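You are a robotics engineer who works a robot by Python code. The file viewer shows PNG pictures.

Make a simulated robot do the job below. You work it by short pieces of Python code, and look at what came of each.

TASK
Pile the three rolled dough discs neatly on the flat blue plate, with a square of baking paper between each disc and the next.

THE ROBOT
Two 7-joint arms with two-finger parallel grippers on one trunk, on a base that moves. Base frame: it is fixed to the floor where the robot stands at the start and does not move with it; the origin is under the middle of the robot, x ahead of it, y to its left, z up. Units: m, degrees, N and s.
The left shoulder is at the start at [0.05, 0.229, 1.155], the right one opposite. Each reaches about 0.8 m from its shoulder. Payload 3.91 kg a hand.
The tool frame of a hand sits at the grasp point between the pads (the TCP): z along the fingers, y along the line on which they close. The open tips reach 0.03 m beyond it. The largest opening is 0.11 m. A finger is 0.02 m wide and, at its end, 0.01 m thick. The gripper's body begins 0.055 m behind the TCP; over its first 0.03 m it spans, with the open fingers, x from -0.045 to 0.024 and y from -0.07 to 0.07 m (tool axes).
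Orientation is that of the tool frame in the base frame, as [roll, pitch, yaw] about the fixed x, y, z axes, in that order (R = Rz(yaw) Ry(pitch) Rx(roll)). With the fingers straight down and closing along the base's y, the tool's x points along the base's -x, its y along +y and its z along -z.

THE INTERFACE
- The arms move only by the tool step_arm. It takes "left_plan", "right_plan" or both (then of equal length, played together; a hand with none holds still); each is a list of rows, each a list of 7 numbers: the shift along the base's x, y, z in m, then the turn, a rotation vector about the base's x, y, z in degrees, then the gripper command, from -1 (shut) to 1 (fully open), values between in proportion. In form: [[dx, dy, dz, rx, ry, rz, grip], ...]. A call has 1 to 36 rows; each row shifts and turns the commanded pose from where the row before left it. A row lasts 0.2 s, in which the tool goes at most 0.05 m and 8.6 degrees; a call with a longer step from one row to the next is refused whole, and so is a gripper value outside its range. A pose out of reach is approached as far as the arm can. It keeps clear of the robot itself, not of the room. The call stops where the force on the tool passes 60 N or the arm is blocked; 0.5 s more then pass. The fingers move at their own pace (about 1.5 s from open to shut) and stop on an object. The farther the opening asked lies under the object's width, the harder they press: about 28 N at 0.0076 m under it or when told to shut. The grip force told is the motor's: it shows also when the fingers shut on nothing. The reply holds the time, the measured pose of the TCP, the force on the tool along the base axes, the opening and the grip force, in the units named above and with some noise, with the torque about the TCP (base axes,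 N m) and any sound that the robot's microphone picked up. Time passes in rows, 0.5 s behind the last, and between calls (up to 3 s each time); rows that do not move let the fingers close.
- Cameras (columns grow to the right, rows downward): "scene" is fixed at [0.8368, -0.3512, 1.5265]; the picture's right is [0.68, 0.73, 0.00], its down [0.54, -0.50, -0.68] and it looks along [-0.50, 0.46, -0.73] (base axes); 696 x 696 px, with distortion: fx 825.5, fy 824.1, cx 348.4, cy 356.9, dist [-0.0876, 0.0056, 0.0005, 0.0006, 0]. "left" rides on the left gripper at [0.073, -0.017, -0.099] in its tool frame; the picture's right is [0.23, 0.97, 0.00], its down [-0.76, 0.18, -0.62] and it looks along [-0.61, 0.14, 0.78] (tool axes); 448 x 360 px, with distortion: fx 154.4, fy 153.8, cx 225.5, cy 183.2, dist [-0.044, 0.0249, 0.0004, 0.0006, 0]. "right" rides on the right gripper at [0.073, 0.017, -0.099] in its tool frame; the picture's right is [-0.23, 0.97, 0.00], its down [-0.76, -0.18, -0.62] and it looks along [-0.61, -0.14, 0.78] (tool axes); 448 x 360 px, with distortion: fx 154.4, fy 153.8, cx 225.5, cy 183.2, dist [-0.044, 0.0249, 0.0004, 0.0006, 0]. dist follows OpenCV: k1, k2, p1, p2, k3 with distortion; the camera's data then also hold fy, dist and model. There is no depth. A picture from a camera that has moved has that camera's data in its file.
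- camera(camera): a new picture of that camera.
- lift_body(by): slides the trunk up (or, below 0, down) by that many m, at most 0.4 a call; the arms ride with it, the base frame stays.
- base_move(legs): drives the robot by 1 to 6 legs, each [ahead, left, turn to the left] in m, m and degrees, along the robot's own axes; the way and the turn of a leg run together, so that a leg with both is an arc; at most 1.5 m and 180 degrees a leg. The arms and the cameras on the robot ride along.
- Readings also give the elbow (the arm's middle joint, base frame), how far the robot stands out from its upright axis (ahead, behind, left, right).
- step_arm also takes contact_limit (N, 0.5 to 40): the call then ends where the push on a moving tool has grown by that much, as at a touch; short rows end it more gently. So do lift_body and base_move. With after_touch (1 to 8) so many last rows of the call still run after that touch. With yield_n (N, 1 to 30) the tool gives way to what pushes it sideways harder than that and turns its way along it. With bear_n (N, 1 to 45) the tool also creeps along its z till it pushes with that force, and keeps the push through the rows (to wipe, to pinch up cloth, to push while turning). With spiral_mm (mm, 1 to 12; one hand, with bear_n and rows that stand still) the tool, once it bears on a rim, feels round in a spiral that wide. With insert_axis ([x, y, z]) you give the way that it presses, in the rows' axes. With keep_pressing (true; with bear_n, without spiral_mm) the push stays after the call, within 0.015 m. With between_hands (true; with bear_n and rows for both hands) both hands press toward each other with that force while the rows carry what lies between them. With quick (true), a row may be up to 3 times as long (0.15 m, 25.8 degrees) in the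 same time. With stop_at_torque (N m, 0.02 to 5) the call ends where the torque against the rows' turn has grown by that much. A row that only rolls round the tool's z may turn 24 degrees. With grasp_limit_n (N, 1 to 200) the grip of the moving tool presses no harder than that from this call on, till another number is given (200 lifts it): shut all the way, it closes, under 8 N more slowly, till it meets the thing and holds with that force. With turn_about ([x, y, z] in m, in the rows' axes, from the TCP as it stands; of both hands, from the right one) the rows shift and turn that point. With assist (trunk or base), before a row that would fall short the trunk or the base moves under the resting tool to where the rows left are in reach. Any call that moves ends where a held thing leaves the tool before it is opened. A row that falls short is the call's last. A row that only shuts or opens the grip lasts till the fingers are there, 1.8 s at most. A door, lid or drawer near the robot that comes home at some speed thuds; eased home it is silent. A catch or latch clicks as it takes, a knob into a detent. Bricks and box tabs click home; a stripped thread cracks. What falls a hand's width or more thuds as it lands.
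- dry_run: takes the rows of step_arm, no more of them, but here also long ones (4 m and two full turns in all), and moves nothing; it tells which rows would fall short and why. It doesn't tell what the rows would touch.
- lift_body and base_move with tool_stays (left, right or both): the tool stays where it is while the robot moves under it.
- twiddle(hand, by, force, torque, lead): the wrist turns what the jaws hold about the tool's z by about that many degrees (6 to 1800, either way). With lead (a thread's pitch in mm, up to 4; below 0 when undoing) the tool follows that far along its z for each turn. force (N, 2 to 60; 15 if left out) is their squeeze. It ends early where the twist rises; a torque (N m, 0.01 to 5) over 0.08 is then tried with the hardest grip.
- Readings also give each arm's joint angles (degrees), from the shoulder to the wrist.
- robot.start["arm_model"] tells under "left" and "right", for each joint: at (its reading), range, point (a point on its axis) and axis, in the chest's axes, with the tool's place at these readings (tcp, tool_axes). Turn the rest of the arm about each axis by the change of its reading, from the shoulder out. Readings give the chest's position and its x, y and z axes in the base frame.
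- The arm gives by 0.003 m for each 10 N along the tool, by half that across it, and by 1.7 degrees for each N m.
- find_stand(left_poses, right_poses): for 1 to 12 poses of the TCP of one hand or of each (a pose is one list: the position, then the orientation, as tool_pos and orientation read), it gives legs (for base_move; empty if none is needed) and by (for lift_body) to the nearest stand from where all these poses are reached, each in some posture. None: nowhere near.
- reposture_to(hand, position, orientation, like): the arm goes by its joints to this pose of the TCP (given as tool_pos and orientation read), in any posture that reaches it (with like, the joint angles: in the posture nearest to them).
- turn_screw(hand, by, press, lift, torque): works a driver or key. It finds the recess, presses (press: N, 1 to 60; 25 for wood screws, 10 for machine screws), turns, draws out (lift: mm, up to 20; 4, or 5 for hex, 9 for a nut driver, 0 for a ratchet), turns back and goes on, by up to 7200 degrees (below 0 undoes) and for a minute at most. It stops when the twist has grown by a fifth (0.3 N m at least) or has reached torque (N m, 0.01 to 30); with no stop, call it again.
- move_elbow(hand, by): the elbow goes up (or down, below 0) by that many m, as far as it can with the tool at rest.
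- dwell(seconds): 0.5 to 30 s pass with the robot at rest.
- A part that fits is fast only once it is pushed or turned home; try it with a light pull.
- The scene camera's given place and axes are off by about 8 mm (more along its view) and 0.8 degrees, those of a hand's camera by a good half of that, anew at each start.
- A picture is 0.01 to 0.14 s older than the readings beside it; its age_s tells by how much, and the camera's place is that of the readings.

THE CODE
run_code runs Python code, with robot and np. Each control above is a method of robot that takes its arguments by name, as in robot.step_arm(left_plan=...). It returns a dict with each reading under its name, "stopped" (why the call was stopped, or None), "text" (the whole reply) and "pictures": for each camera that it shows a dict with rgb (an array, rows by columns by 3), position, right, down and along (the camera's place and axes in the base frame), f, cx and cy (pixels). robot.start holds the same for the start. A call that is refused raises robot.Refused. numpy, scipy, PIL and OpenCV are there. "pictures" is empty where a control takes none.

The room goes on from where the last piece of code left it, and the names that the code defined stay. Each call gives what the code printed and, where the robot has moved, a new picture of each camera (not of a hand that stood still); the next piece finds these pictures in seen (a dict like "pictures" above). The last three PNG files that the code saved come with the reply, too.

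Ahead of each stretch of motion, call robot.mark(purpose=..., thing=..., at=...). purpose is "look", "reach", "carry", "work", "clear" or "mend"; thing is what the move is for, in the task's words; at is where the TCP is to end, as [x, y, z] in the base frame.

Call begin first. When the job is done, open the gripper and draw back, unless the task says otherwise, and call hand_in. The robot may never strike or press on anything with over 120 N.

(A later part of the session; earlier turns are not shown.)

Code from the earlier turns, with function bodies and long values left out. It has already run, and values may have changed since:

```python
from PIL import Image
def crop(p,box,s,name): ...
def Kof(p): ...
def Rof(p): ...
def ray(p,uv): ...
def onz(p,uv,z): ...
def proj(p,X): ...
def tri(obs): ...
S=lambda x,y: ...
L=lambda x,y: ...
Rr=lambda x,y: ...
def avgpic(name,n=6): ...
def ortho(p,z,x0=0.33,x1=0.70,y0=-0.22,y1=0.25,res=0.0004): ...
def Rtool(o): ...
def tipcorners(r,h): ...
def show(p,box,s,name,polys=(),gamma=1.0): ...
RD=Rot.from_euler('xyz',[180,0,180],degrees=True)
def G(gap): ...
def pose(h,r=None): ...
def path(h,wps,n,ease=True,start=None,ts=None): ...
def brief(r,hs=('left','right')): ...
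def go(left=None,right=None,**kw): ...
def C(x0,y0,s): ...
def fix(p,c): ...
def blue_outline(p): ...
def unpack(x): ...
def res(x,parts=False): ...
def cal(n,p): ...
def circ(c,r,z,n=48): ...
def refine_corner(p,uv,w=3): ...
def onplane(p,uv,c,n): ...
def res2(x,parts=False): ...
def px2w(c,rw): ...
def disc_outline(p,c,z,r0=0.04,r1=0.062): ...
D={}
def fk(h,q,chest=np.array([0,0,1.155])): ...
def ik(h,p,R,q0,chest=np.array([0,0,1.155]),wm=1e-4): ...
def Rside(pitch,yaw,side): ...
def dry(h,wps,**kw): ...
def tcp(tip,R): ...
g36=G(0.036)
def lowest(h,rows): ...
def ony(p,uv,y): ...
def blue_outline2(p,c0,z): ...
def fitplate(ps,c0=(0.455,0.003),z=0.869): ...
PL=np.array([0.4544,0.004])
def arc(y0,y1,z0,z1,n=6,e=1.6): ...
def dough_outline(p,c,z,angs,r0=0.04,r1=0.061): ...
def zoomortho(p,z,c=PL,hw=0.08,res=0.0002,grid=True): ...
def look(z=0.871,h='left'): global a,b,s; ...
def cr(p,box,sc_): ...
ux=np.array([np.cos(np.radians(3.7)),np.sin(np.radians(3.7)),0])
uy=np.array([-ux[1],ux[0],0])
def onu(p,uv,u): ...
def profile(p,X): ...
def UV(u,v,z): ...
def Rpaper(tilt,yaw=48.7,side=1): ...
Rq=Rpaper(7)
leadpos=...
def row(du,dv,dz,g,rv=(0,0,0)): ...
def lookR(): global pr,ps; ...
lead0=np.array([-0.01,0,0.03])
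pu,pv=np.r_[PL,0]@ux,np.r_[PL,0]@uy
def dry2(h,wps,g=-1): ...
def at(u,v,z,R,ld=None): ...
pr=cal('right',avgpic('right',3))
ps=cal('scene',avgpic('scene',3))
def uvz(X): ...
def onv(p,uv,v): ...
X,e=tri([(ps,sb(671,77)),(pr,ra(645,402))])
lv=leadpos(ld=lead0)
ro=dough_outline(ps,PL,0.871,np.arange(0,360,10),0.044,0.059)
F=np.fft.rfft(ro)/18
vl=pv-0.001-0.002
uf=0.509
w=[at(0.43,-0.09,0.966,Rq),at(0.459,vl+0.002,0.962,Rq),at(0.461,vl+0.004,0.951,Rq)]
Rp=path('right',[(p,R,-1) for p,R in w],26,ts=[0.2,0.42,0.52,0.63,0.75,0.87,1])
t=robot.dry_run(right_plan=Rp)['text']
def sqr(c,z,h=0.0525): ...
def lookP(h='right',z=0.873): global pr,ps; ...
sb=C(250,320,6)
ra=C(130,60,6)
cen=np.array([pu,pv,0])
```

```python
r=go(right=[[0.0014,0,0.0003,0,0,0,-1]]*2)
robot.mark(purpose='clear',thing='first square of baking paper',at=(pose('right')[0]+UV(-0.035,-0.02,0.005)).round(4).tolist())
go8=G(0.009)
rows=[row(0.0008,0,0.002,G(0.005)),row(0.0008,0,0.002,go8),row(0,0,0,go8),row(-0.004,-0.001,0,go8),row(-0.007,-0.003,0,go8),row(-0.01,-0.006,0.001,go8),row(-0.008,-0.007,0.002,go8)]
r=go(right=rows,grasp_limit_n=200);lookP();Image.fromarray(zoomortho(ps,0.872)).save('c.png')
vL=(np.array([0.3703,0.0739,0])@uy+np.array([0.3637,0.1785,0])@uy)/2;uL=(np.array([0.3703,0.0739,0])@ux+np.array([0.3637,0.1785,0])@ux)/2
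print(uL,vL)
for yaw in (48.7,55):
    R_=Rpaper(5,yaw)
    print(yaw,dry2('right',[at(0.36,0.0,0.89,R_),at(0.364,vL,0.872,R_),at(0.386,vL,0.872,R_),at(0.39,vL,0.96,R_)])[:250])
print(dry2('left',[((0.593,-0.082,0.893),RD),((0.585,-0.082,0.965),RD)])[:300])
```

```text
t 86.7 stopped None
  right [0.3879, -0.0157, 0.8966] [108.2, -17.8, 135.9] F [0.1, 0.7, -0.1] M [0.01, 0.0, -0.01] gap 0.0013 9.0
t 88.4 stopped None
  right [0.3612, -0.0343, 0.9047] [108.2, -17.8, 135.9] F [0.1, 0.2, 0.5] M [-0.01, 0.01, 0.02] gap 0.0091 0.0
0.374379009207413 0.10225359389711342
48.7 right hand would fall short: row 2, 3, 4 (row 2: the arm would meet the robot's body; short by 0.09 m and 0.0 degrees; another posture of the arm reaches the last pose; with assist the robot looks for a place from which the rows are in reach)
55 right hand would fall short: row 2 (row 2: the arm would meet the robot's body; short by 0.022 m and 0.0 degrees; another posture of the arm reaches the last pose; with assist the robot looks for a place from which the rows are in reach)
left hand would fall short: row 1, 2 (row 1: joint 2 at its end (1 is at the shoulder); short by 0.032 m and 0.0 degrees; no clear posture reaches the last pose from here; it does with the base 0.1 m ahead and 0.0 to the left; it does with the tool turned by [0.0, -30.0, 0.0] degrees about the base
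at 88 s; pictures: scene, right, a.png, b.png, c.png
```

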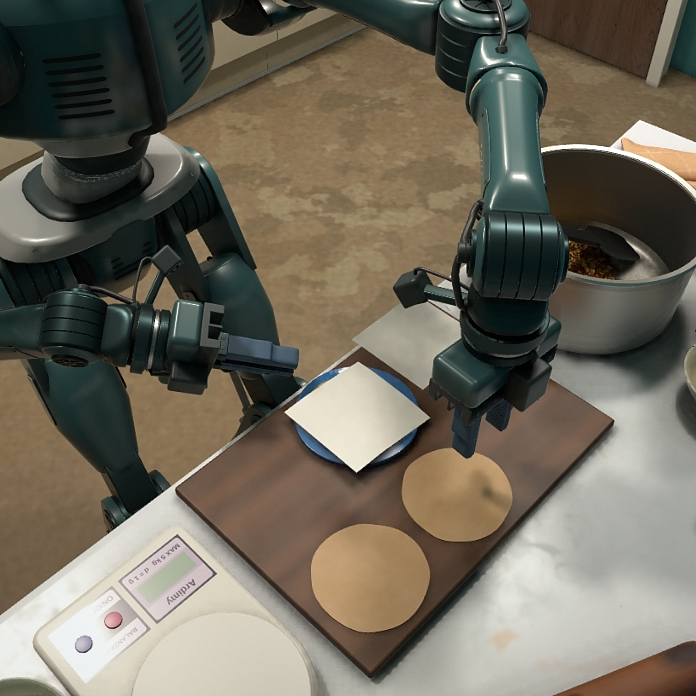

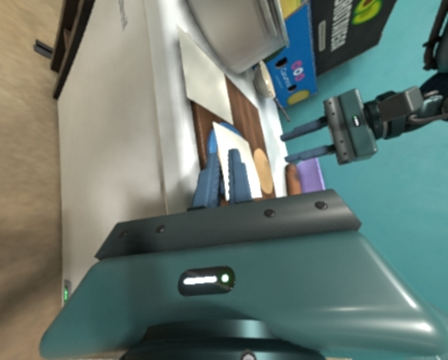

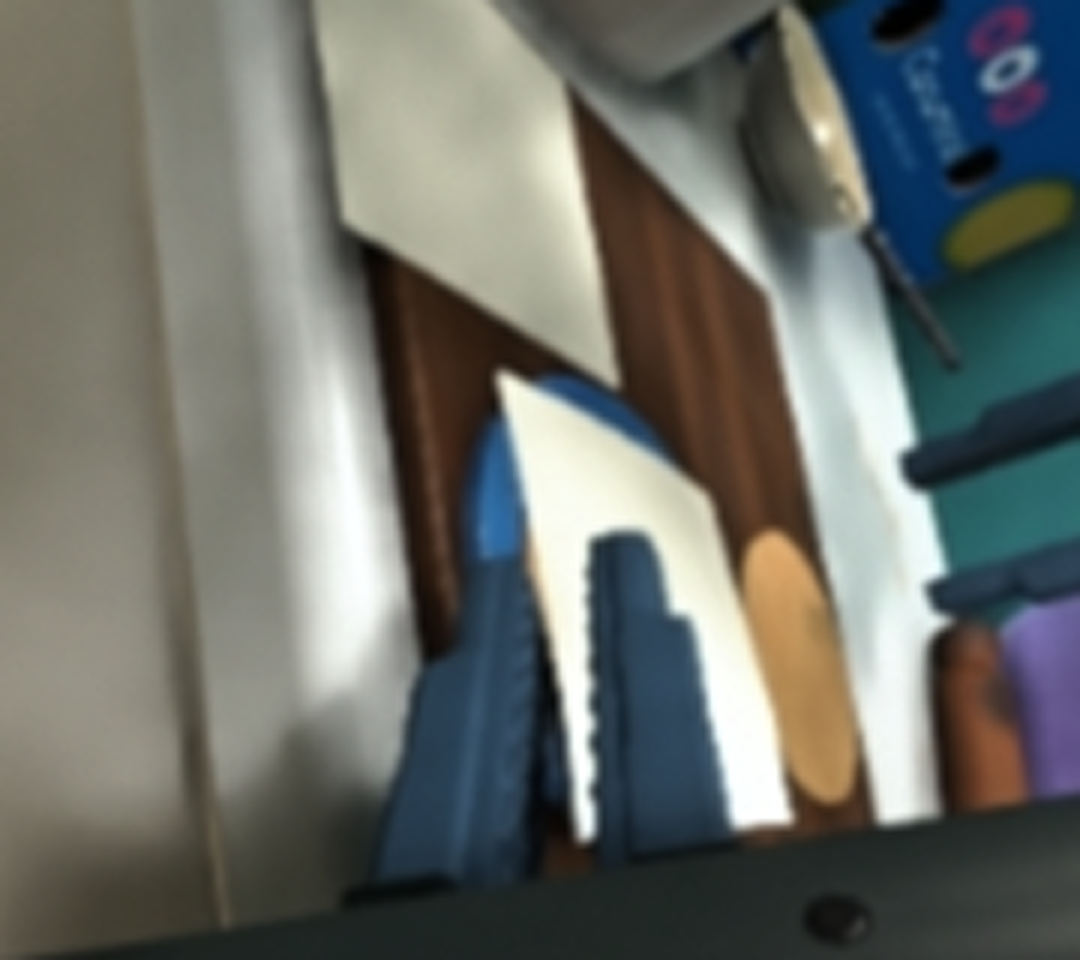

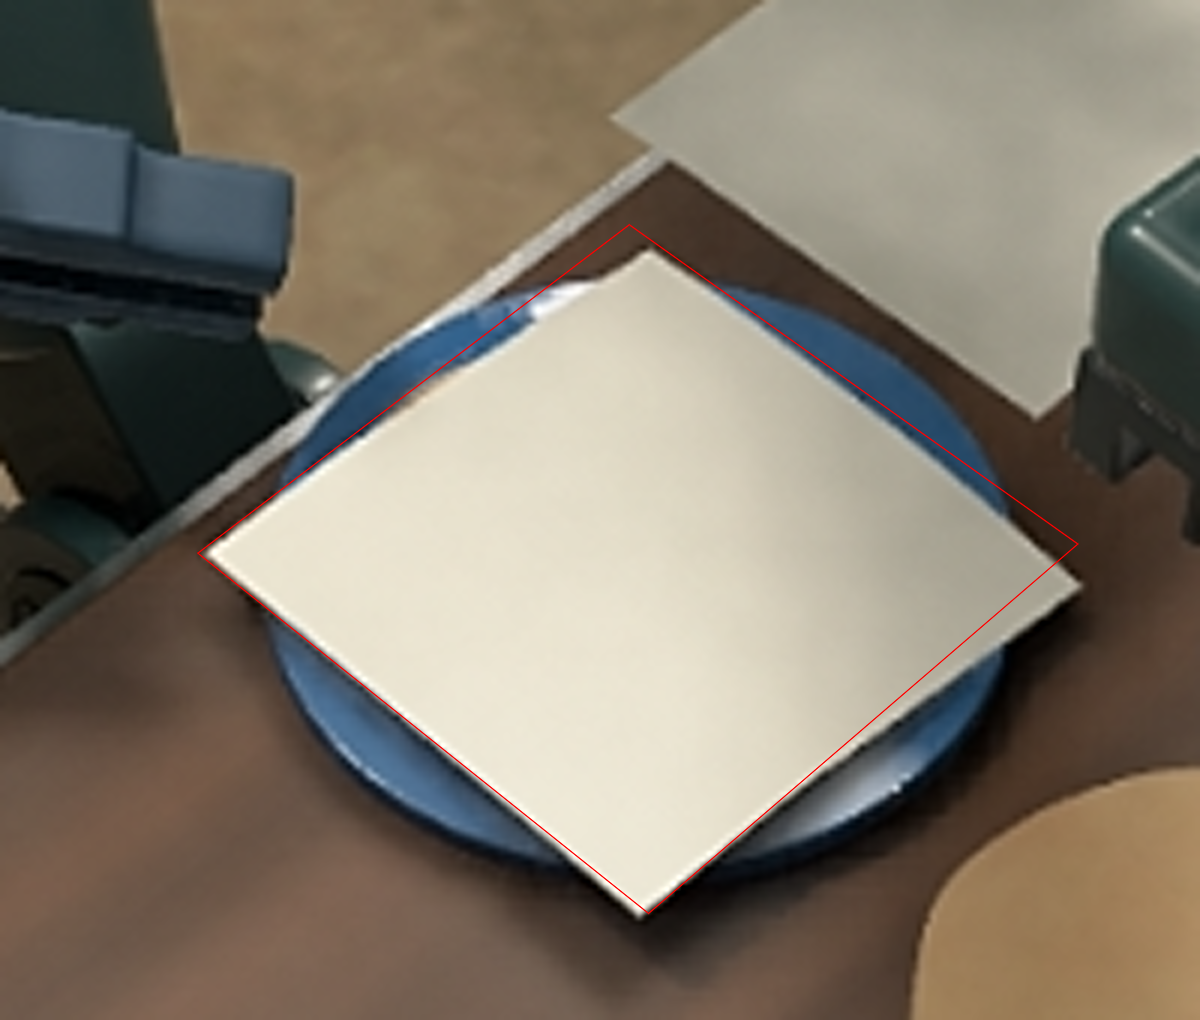

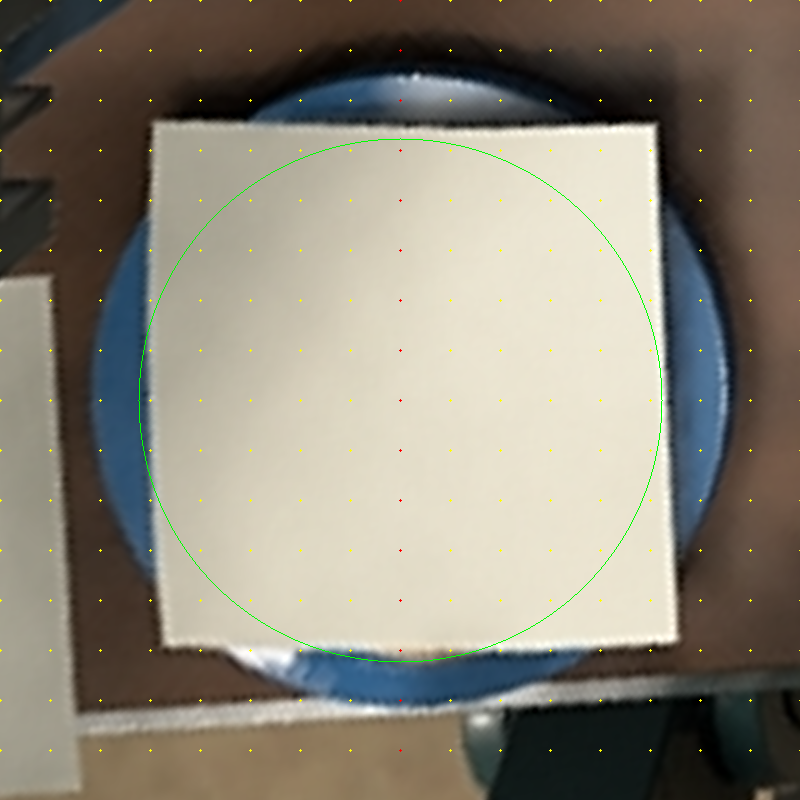

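```python
ty=D['M'][1]+0.0245
robot.mark(purpose='reach',thing='second dough disc',at=[round(D['M'][0],4),round(ty,4),0.893])
Lp=path('left',[((D['M'][0]-0.001,ty+0.001,0.915),RD,g36),((D['M'][0],ty,0.8975),RD,g36)],9)
Rp=path('right',[((0.35,-0.09,0.925),None,G(0.015)),((0.365,-0.185,0.945),Rside(32,48,1),G(0.024))],9)
t=robot.dry_run(left_plan=Lp,right_plan=Rp)['text'];print(t,np.array(lowest('right',Rp)))
if t.startswith('every'):
    r=go(Lp,Rp)
    a=cal('left',avgpic('left',3));ps=cal('scene',avgpic('scene',2))
    Image.fromarray(np.hstack([zoomortho(a,0.863,D['M']),zoomortho(ps,0.863,D['M'])])).save('a.png')
```

```text
every row is in reach [0.87  0.877 0.884 0.89  0.895 0.899 0.902 0.903 0.904]
t 90.8 stopped None
  left [0.5853, 0.0362, 0.8967] [-179.8, 0.0, 180.0] F [0.8, -0.1, 0.0] M [-0.01, 0.0, -0.03] gap 0.0359 0.0
  right [0.3666, -0.1861, 0.9454] [121.9, 0.1, 138.3] F [0.7, -0.5, -0.6] M [0.03, 0.0, 0.01] gap 0.0237 0.0
at 91 s; pictures: scene, right, left, a.png
```

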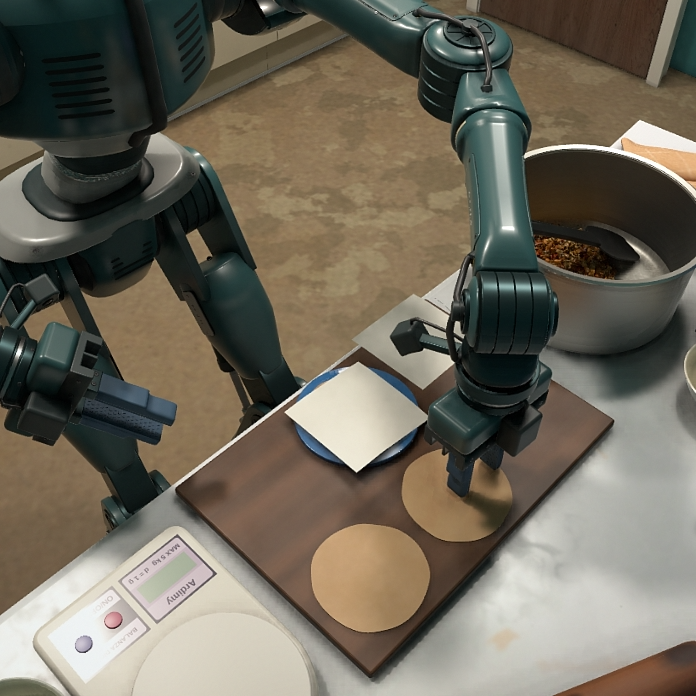

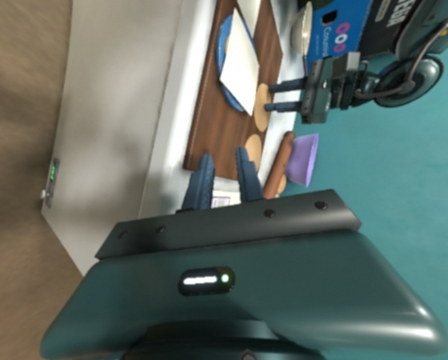

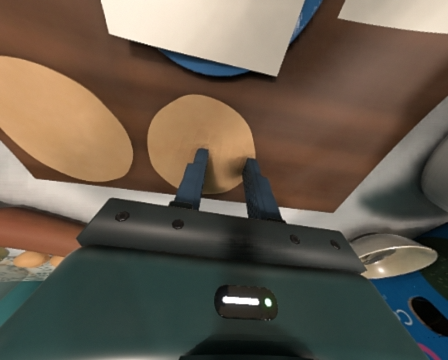

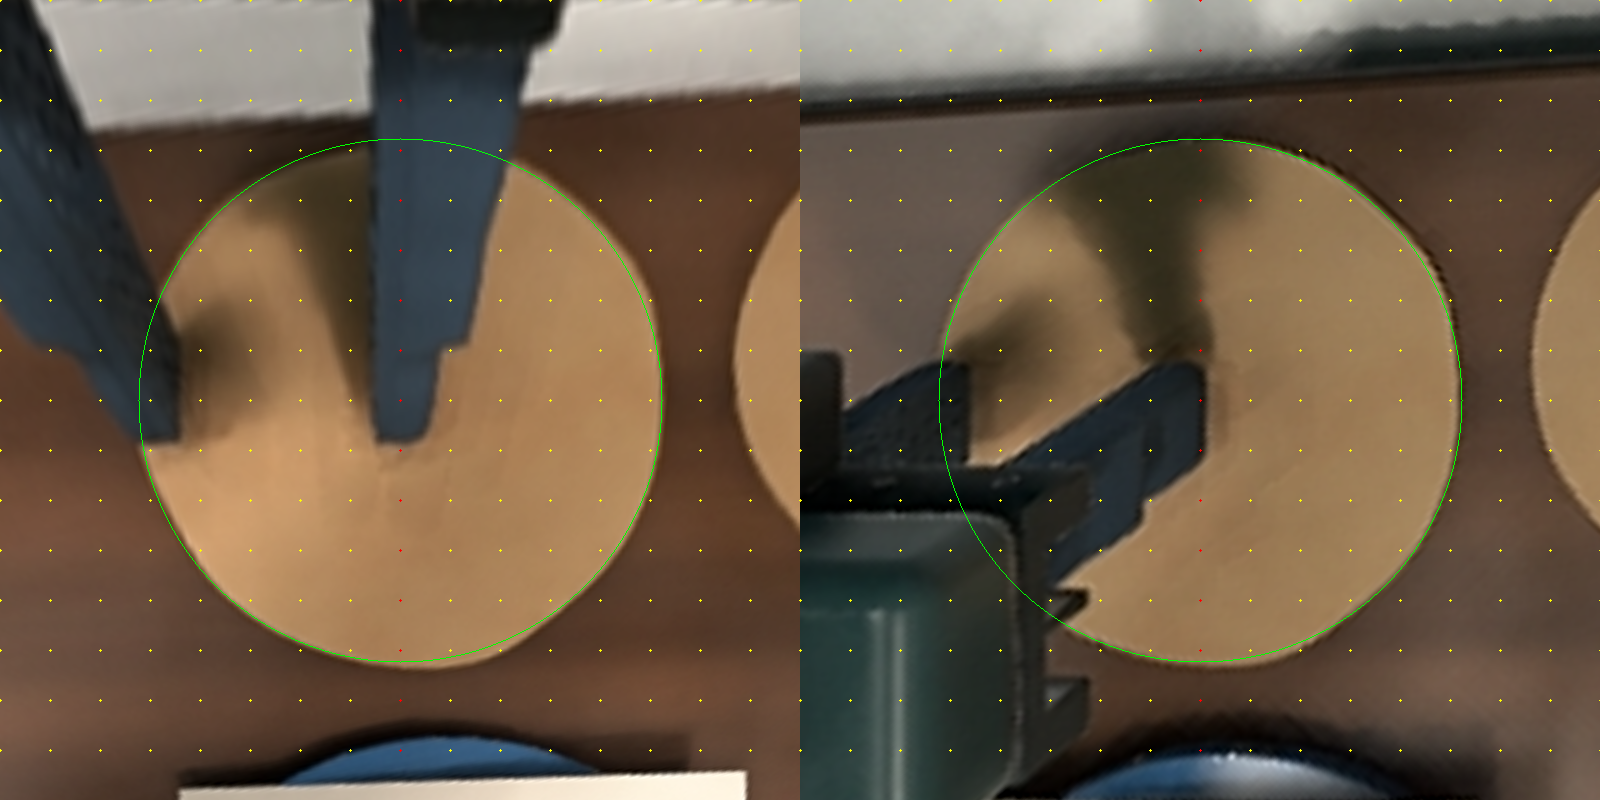

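```python
rows=[[0,-0.001,-0.0012,0,0,0,g36]]+[[0,0,-0.0007,0,0,0,g36]]*10
r=go(rows,contact_limit=1.5)
if r['stopped']:
    rows=[[0,0,0,0,0,0,g36]]*3+[[0,0,0,0,0,0,G(g)] for g in (0.032,0.028,0.024,0.020,0.016,0.012,0.0085,0.005,0.005)]
    r=go(rows,bear_n=3)
    a=cal('left',avgpic('left',3));ps=cal('scene',avgpic('scene',2))
    pinch2=pose('left')[0]
    Image.fromarray(np.hstack([zoomortho(a,0.863,D['M']),zoomortho(ps,0.863,D['M'])])).save('a.png')
```

```text
t 93.4 stopped stopped in row 10 (left hand): the force on the tool changed by as much as was asked; the commanded pose now lies on the row's line, as far along as the tool got
  left [0.585, 0.0366, 0.8923] [-179.8, 0.0, 180.0] F [-0.3, 1.0, -1.2] M [-0.04, -0.03, 0.03] gap 0.0359 0.1
t 96.2 stopped None
  left [0.5858, 0.0351, 0.8932] [-179.9, 0.1, 179.9] F [0.2, 0.7, 2.5] M [-0.01, 0.02, 0.01] gap 0.0053 0.3
  ! left_mean force: [-0.04, -0.01, 3.82]
  ! right_mean force: [-0.05, 0.07, 0.13]
at 96 s; pictures: scene, left, a.png
```

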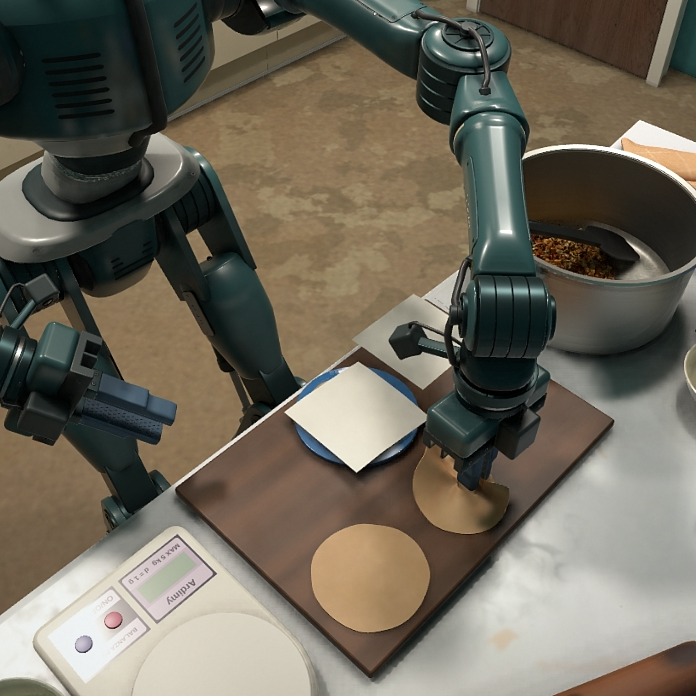

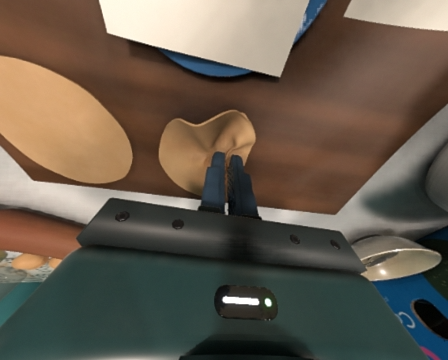

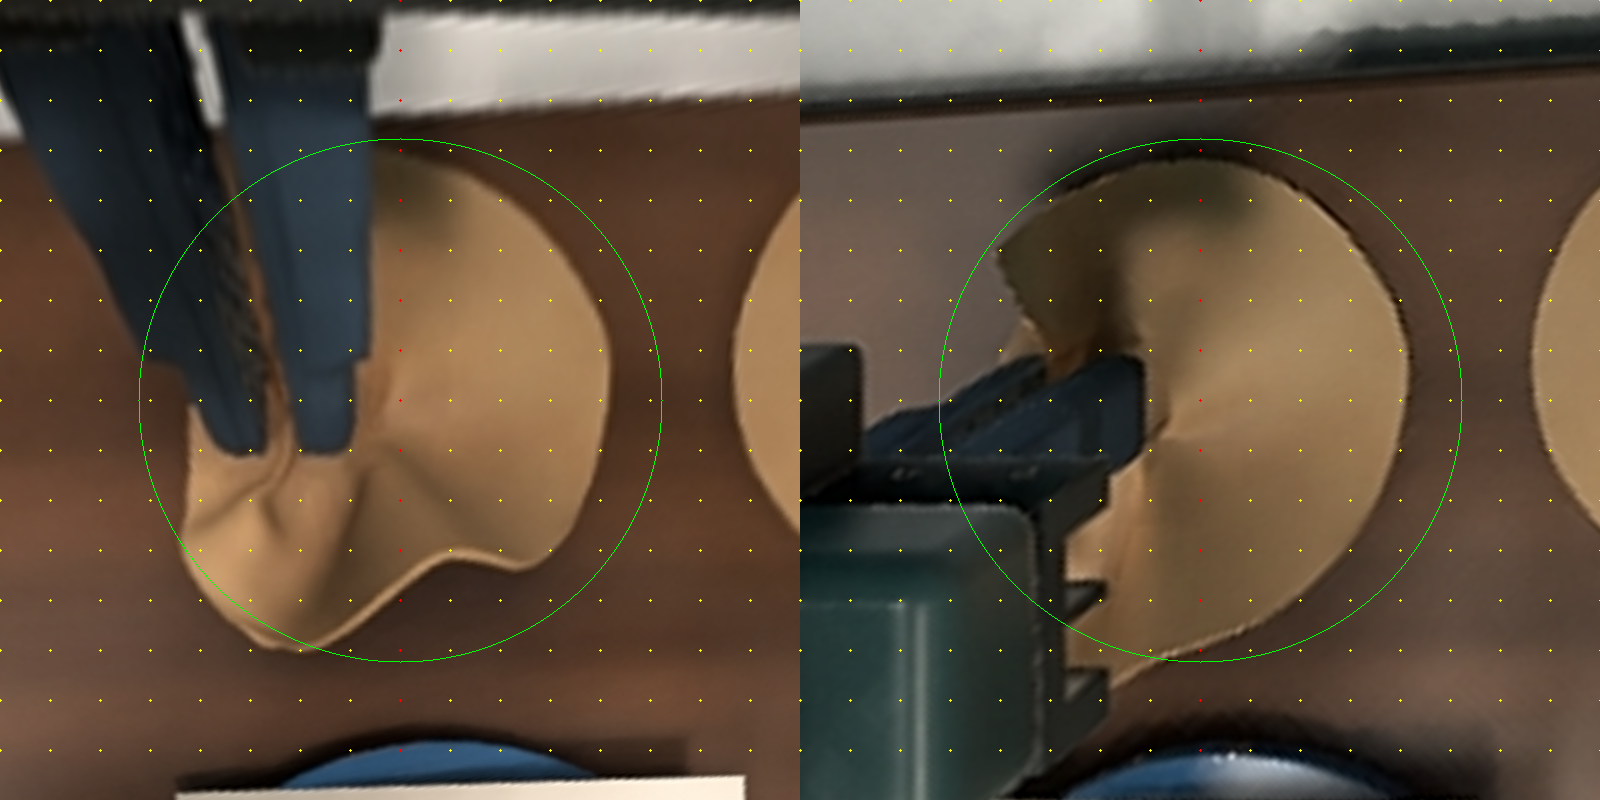

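```python
b=avgpic('right',3)
show(a,(140,90,300,220),7,'a.png',[],0.8);show(ps,(390,410,540,550),7,'b.png',[],0.8);show(b,(230,60,320,150),10,'c.png',[],0.9)
```

```text
at 96 s; pictures: a.png, b.png, c.png
```

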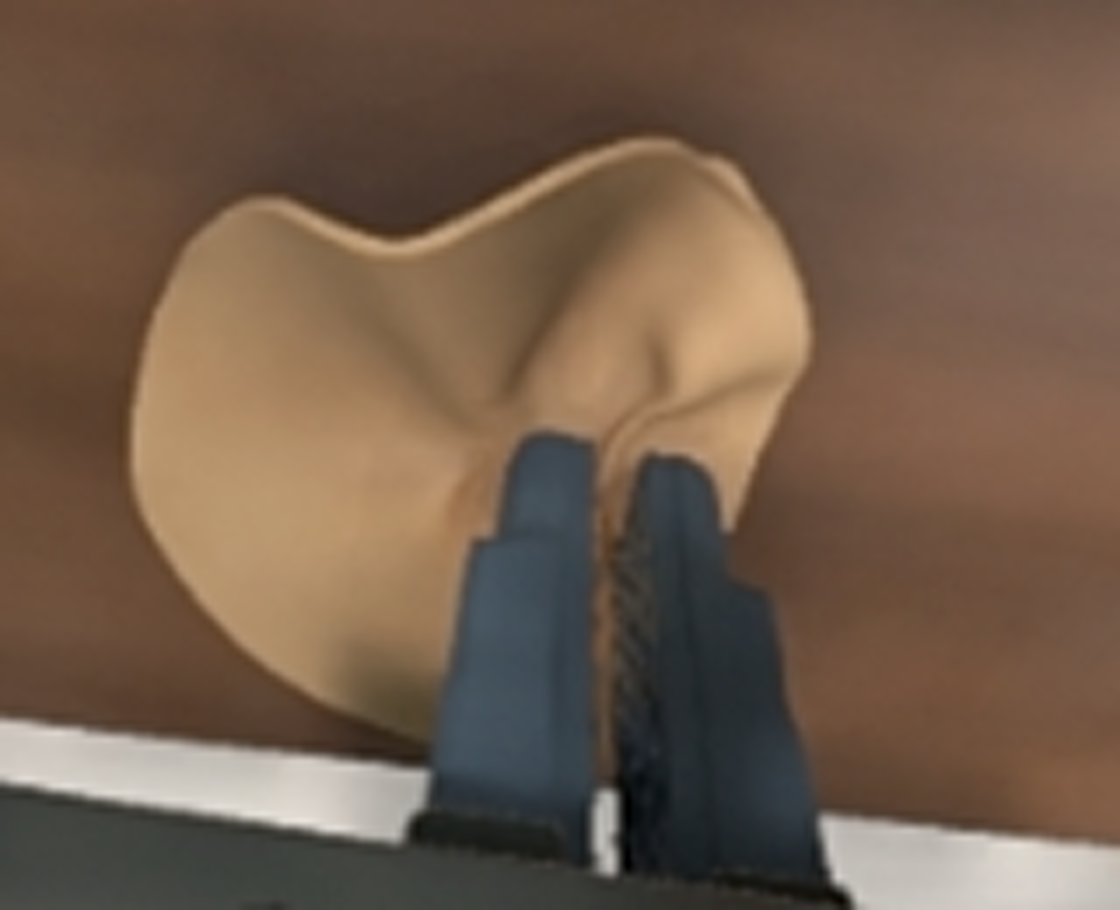

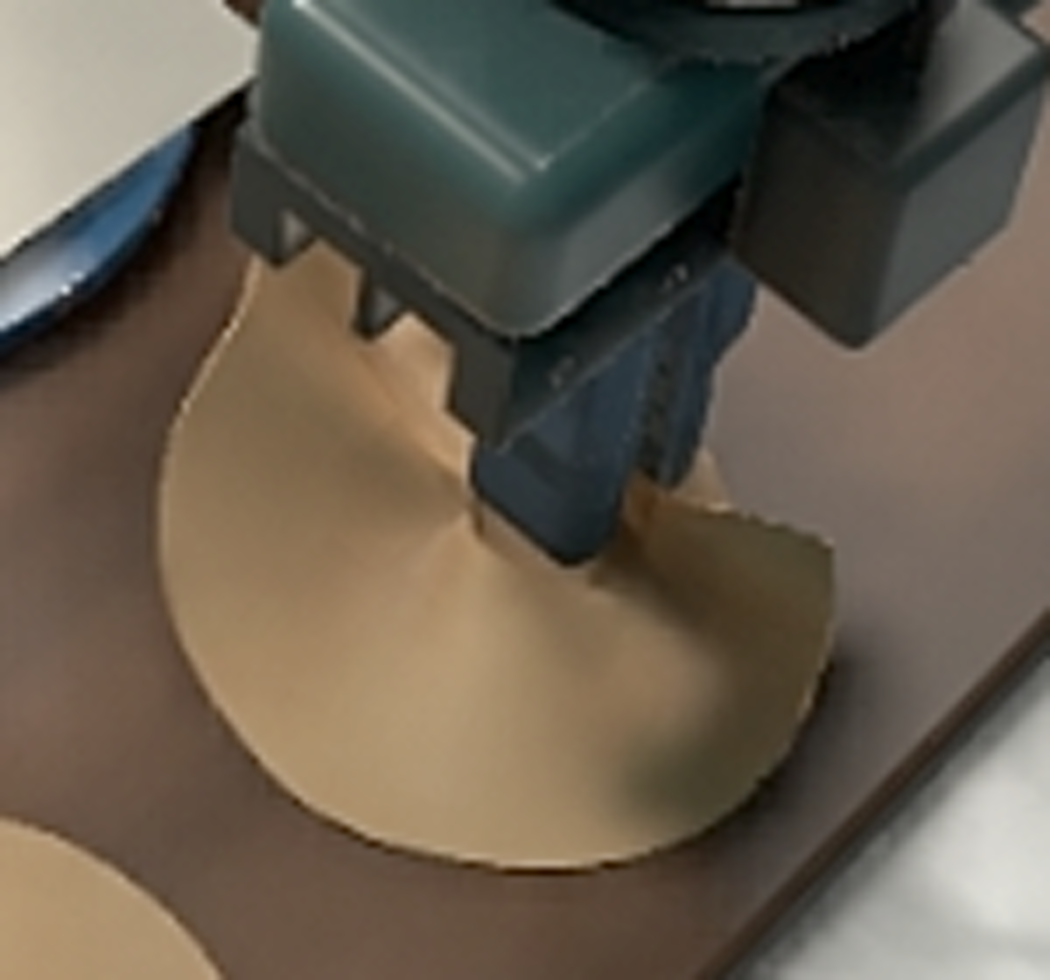

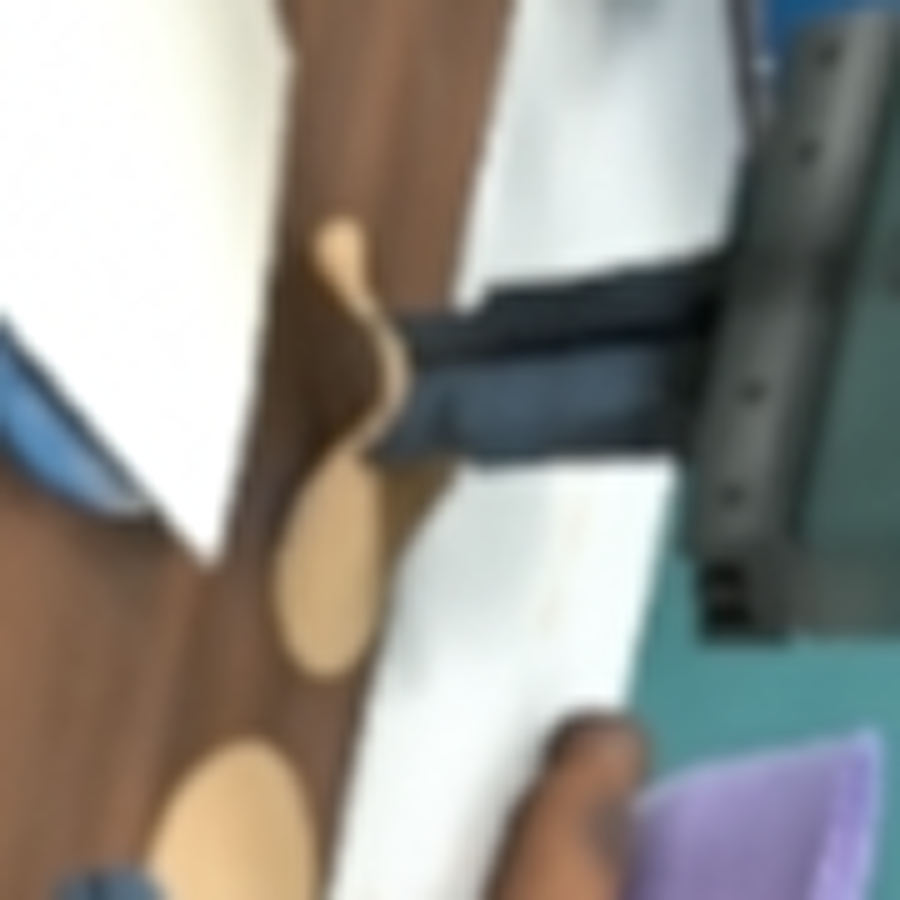

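```python
robot.mark(purpose='mend',thing='second dough disc',at=pose('left')[0].round(4).tolist())
rows=[[0,0,0,0,0,0,G(0.005)]]+[[0,0,0,0,0,0,G(g)] for g in (0.0085,0.012,0.012,0.0155,0.019,0.019)]
r=go(rows,bear_n=3)
def lookD(c,z=0.863,h='left',box=(390,410,540,550)):
    global a,ps
    a=cal(h,avgpic(h,3));ps=cal('scene',avgpic('scene',2))
    Image.fromarray(np.hstack([zoomortho(a,z,c),zoomortho(ps,z,c)])).save('a.png')
    show(ps,box,7,'b.png',[],0.8)
lookD(D['M'])
```

```text
t 97.8 stopped None
  left [0.5859, 0.0354, 0.8932] [179.9, -0.1, 180.0] F [0.0, 0.9, 2.7] M [0.0, -0.02, 0.03] gap 0.0185 0.2
  ! left_mean force: [0.1, 0.45, 2.7]
  ! right_mean force: [0.13, -0.01, -0.06]
at 98 s; pictures: scene, left, a.png, b.png
```

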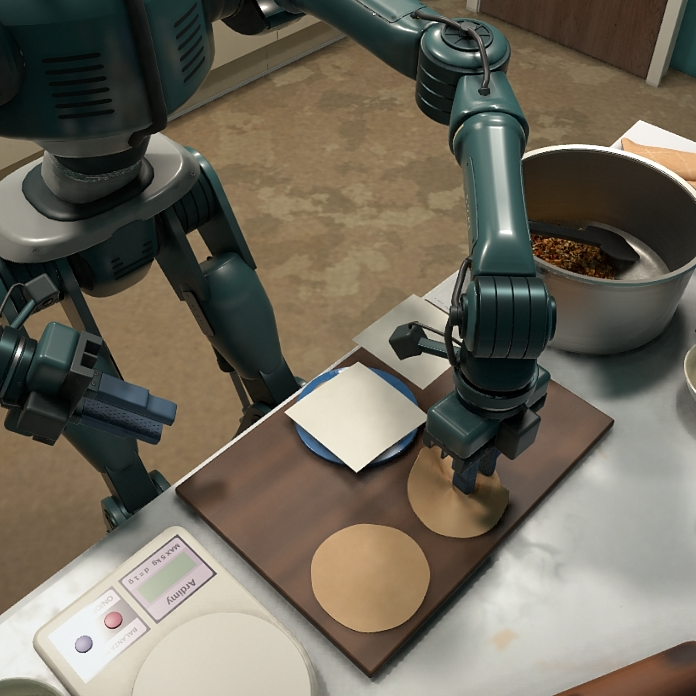

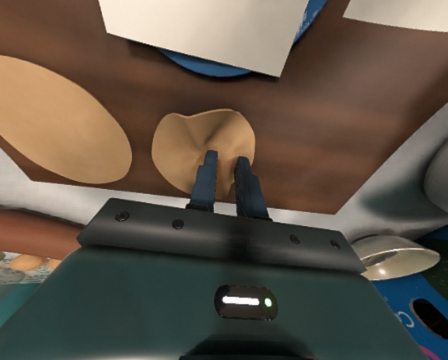

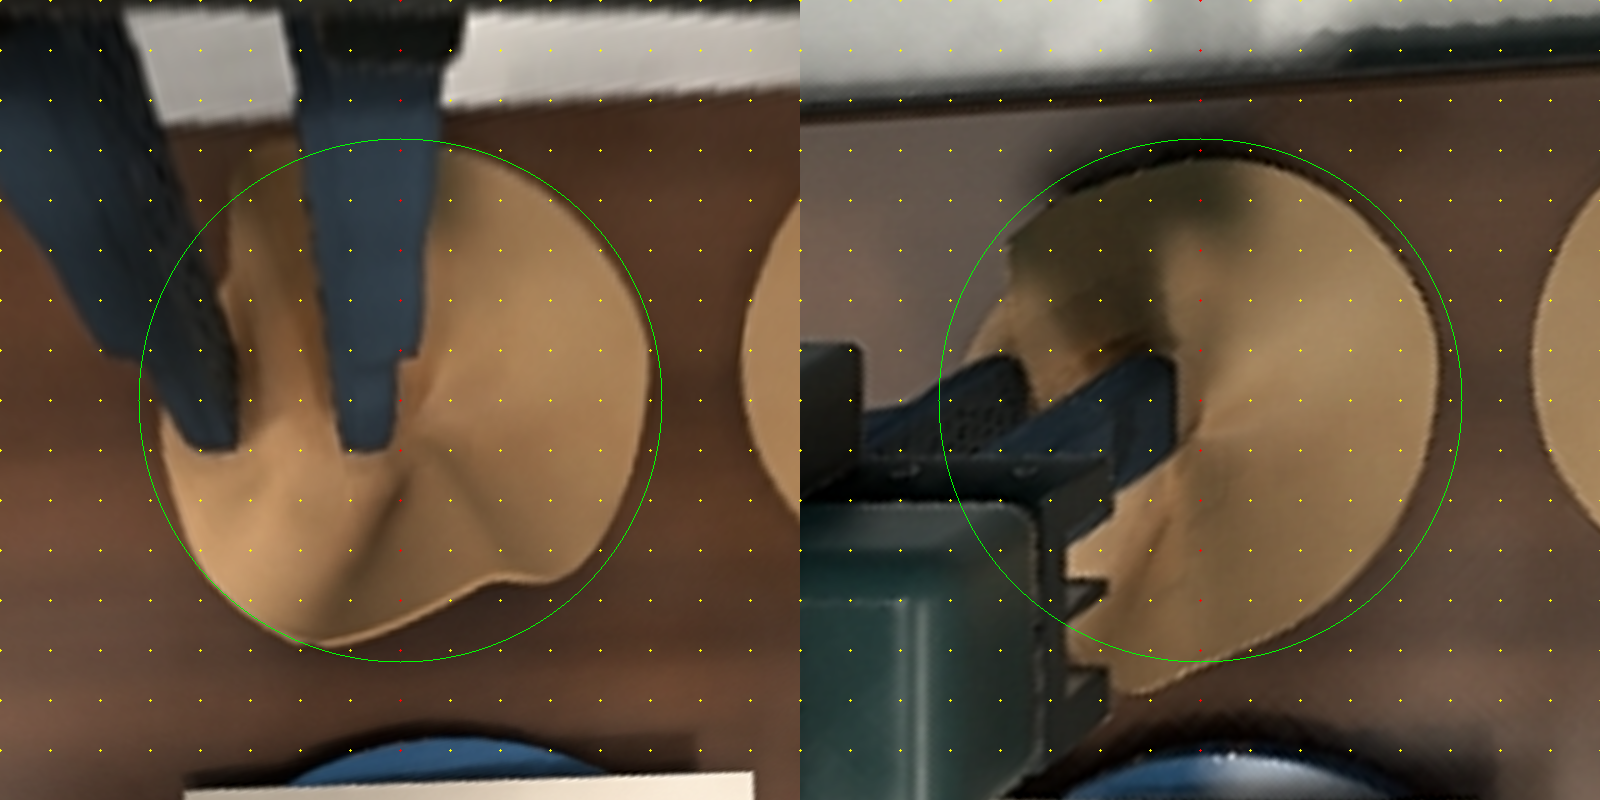

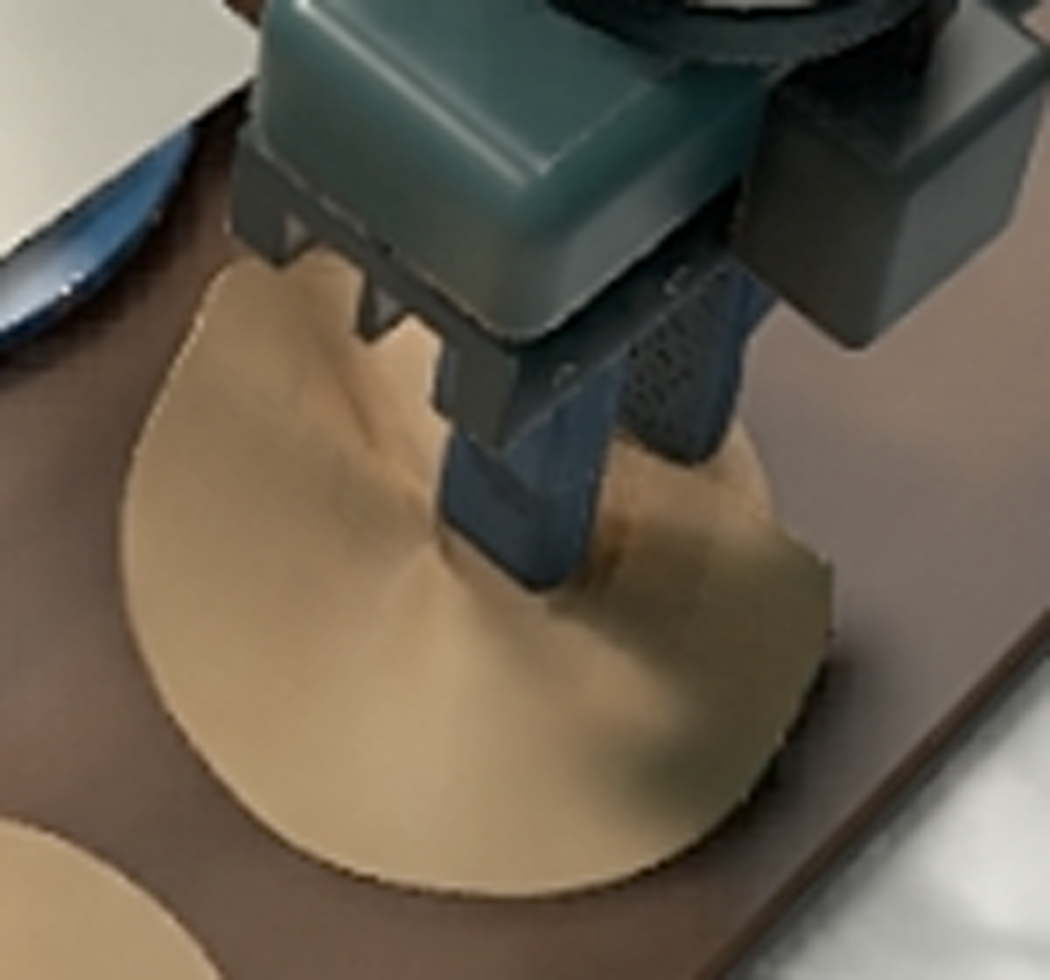

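```python
rows=[[0,0,0,0,0,0,G(g)] for g in (0.019,0.0225,0.026,0.0295,0.0295)]
r=go(rows,bear_n=3)
lookD(D['M'])
```

```text
t 99.0 stopped None
  left [0.5858, 0.0355, 0.8932] [180.0, 0.0, 180.0] F [0.5, 0.2, 3.2] M [-0.01, -0.01, -0.01] gap 0.0283 0.0
  ! left_mean force: [-0.1, 0.4, 3.06]
  ! right_mean force: [0.15, -0.19, -0.05]
at 99 s; pictures: scene, left, a.png, b.png
```

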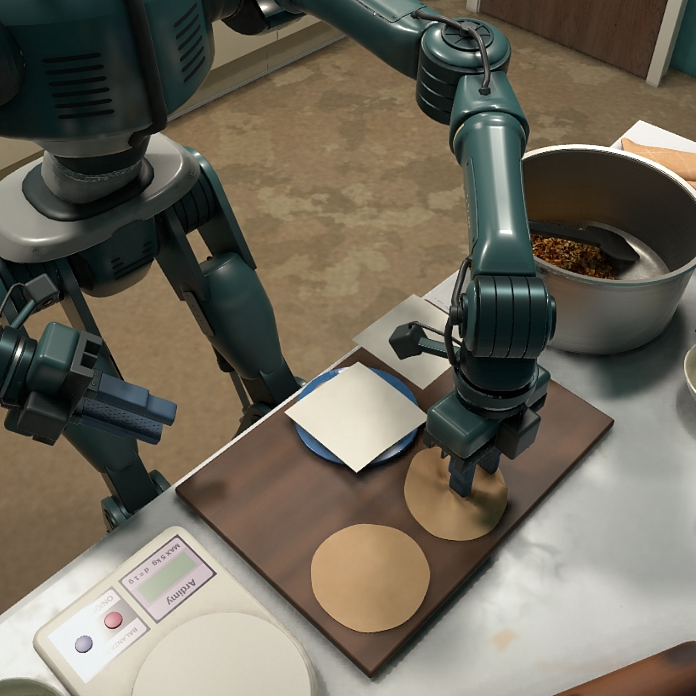

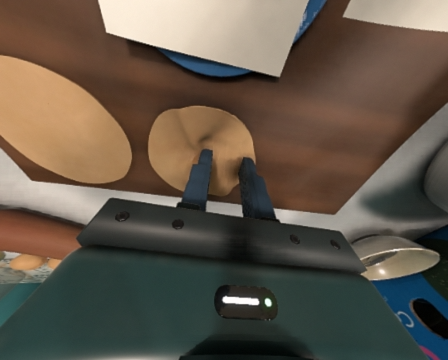

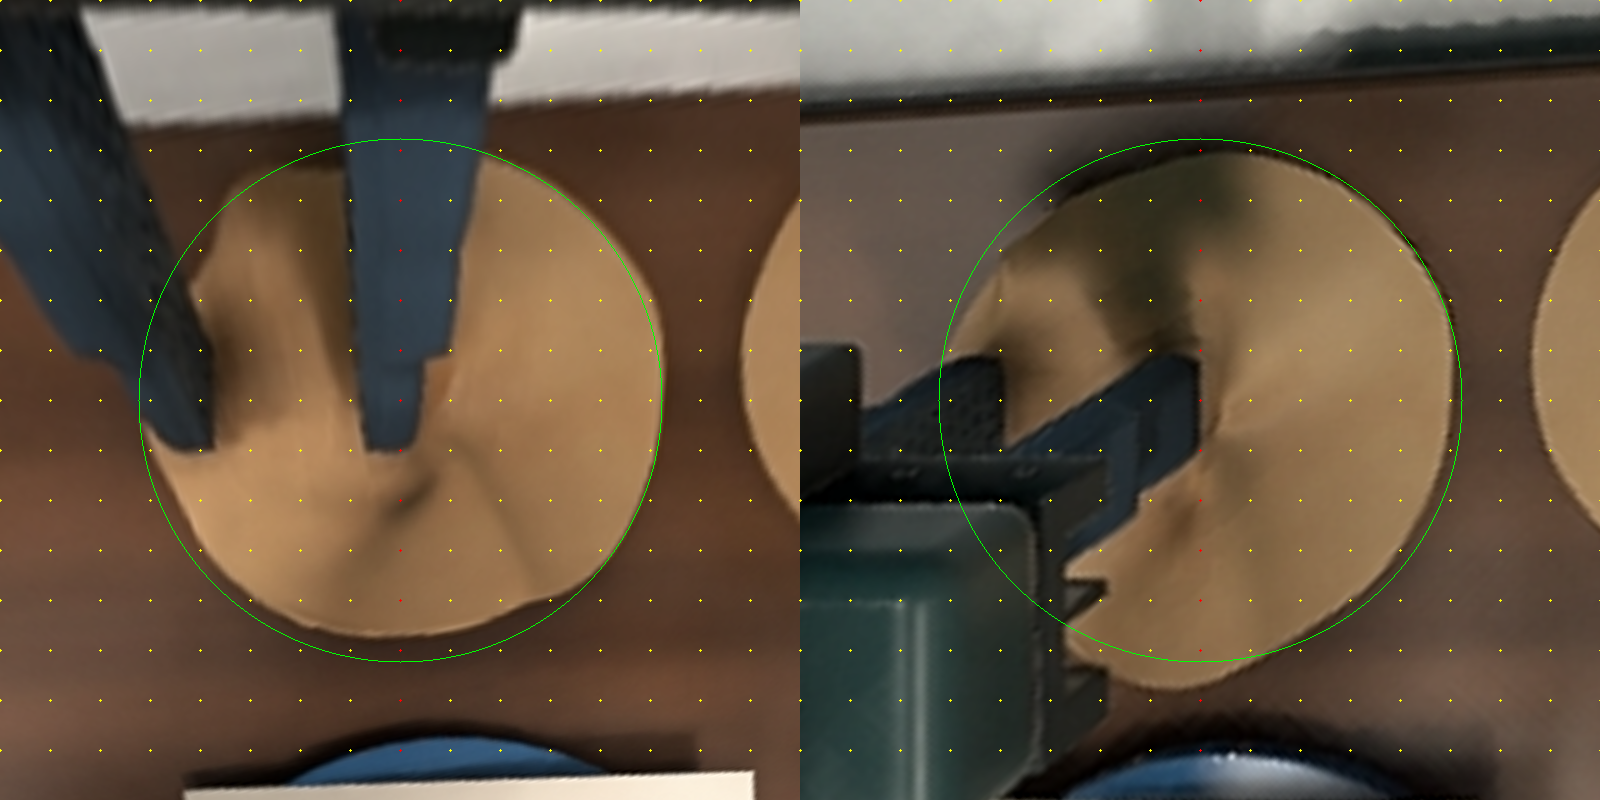

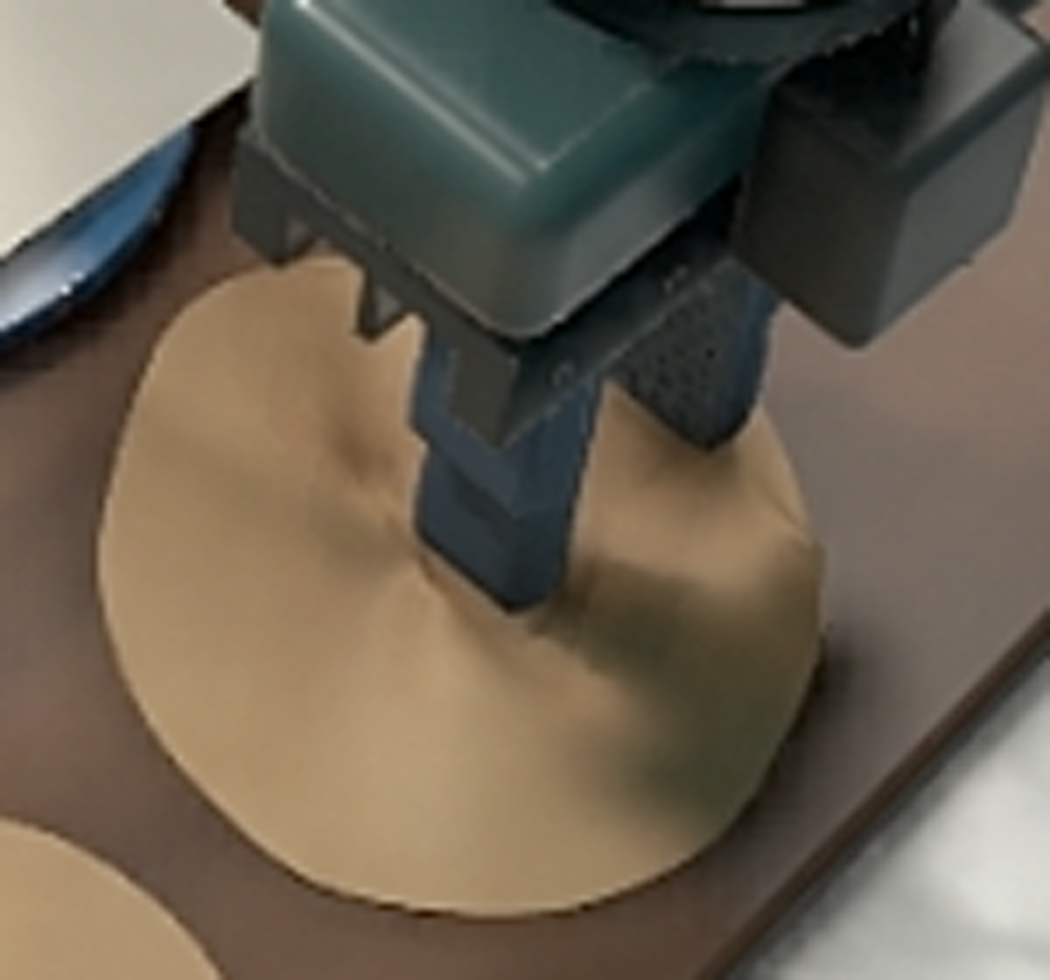

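```python
g_=G(0.0295)
r=go([[0,0,0.002,0,0,0,g_],[0,0,0.005,0,0,0,g_],[0,0,0.006,0,0,0,g_]])
lookD(D['M']);b=avgpic('right',3);show(b,(230,60,320,150),10,'c.png',[],0.9)
```

```text
t 100.0 stopped None
  left [0.5859, 0.0368, 0.9065] [179.9, 0.0, 180.0] F [0.1, 0.2, 0.4] M [0.01, -0.02, 0.02] gap 0.0282 0.0
at 100 s; pictures: scene, left, a.png, b.png, c.png
```

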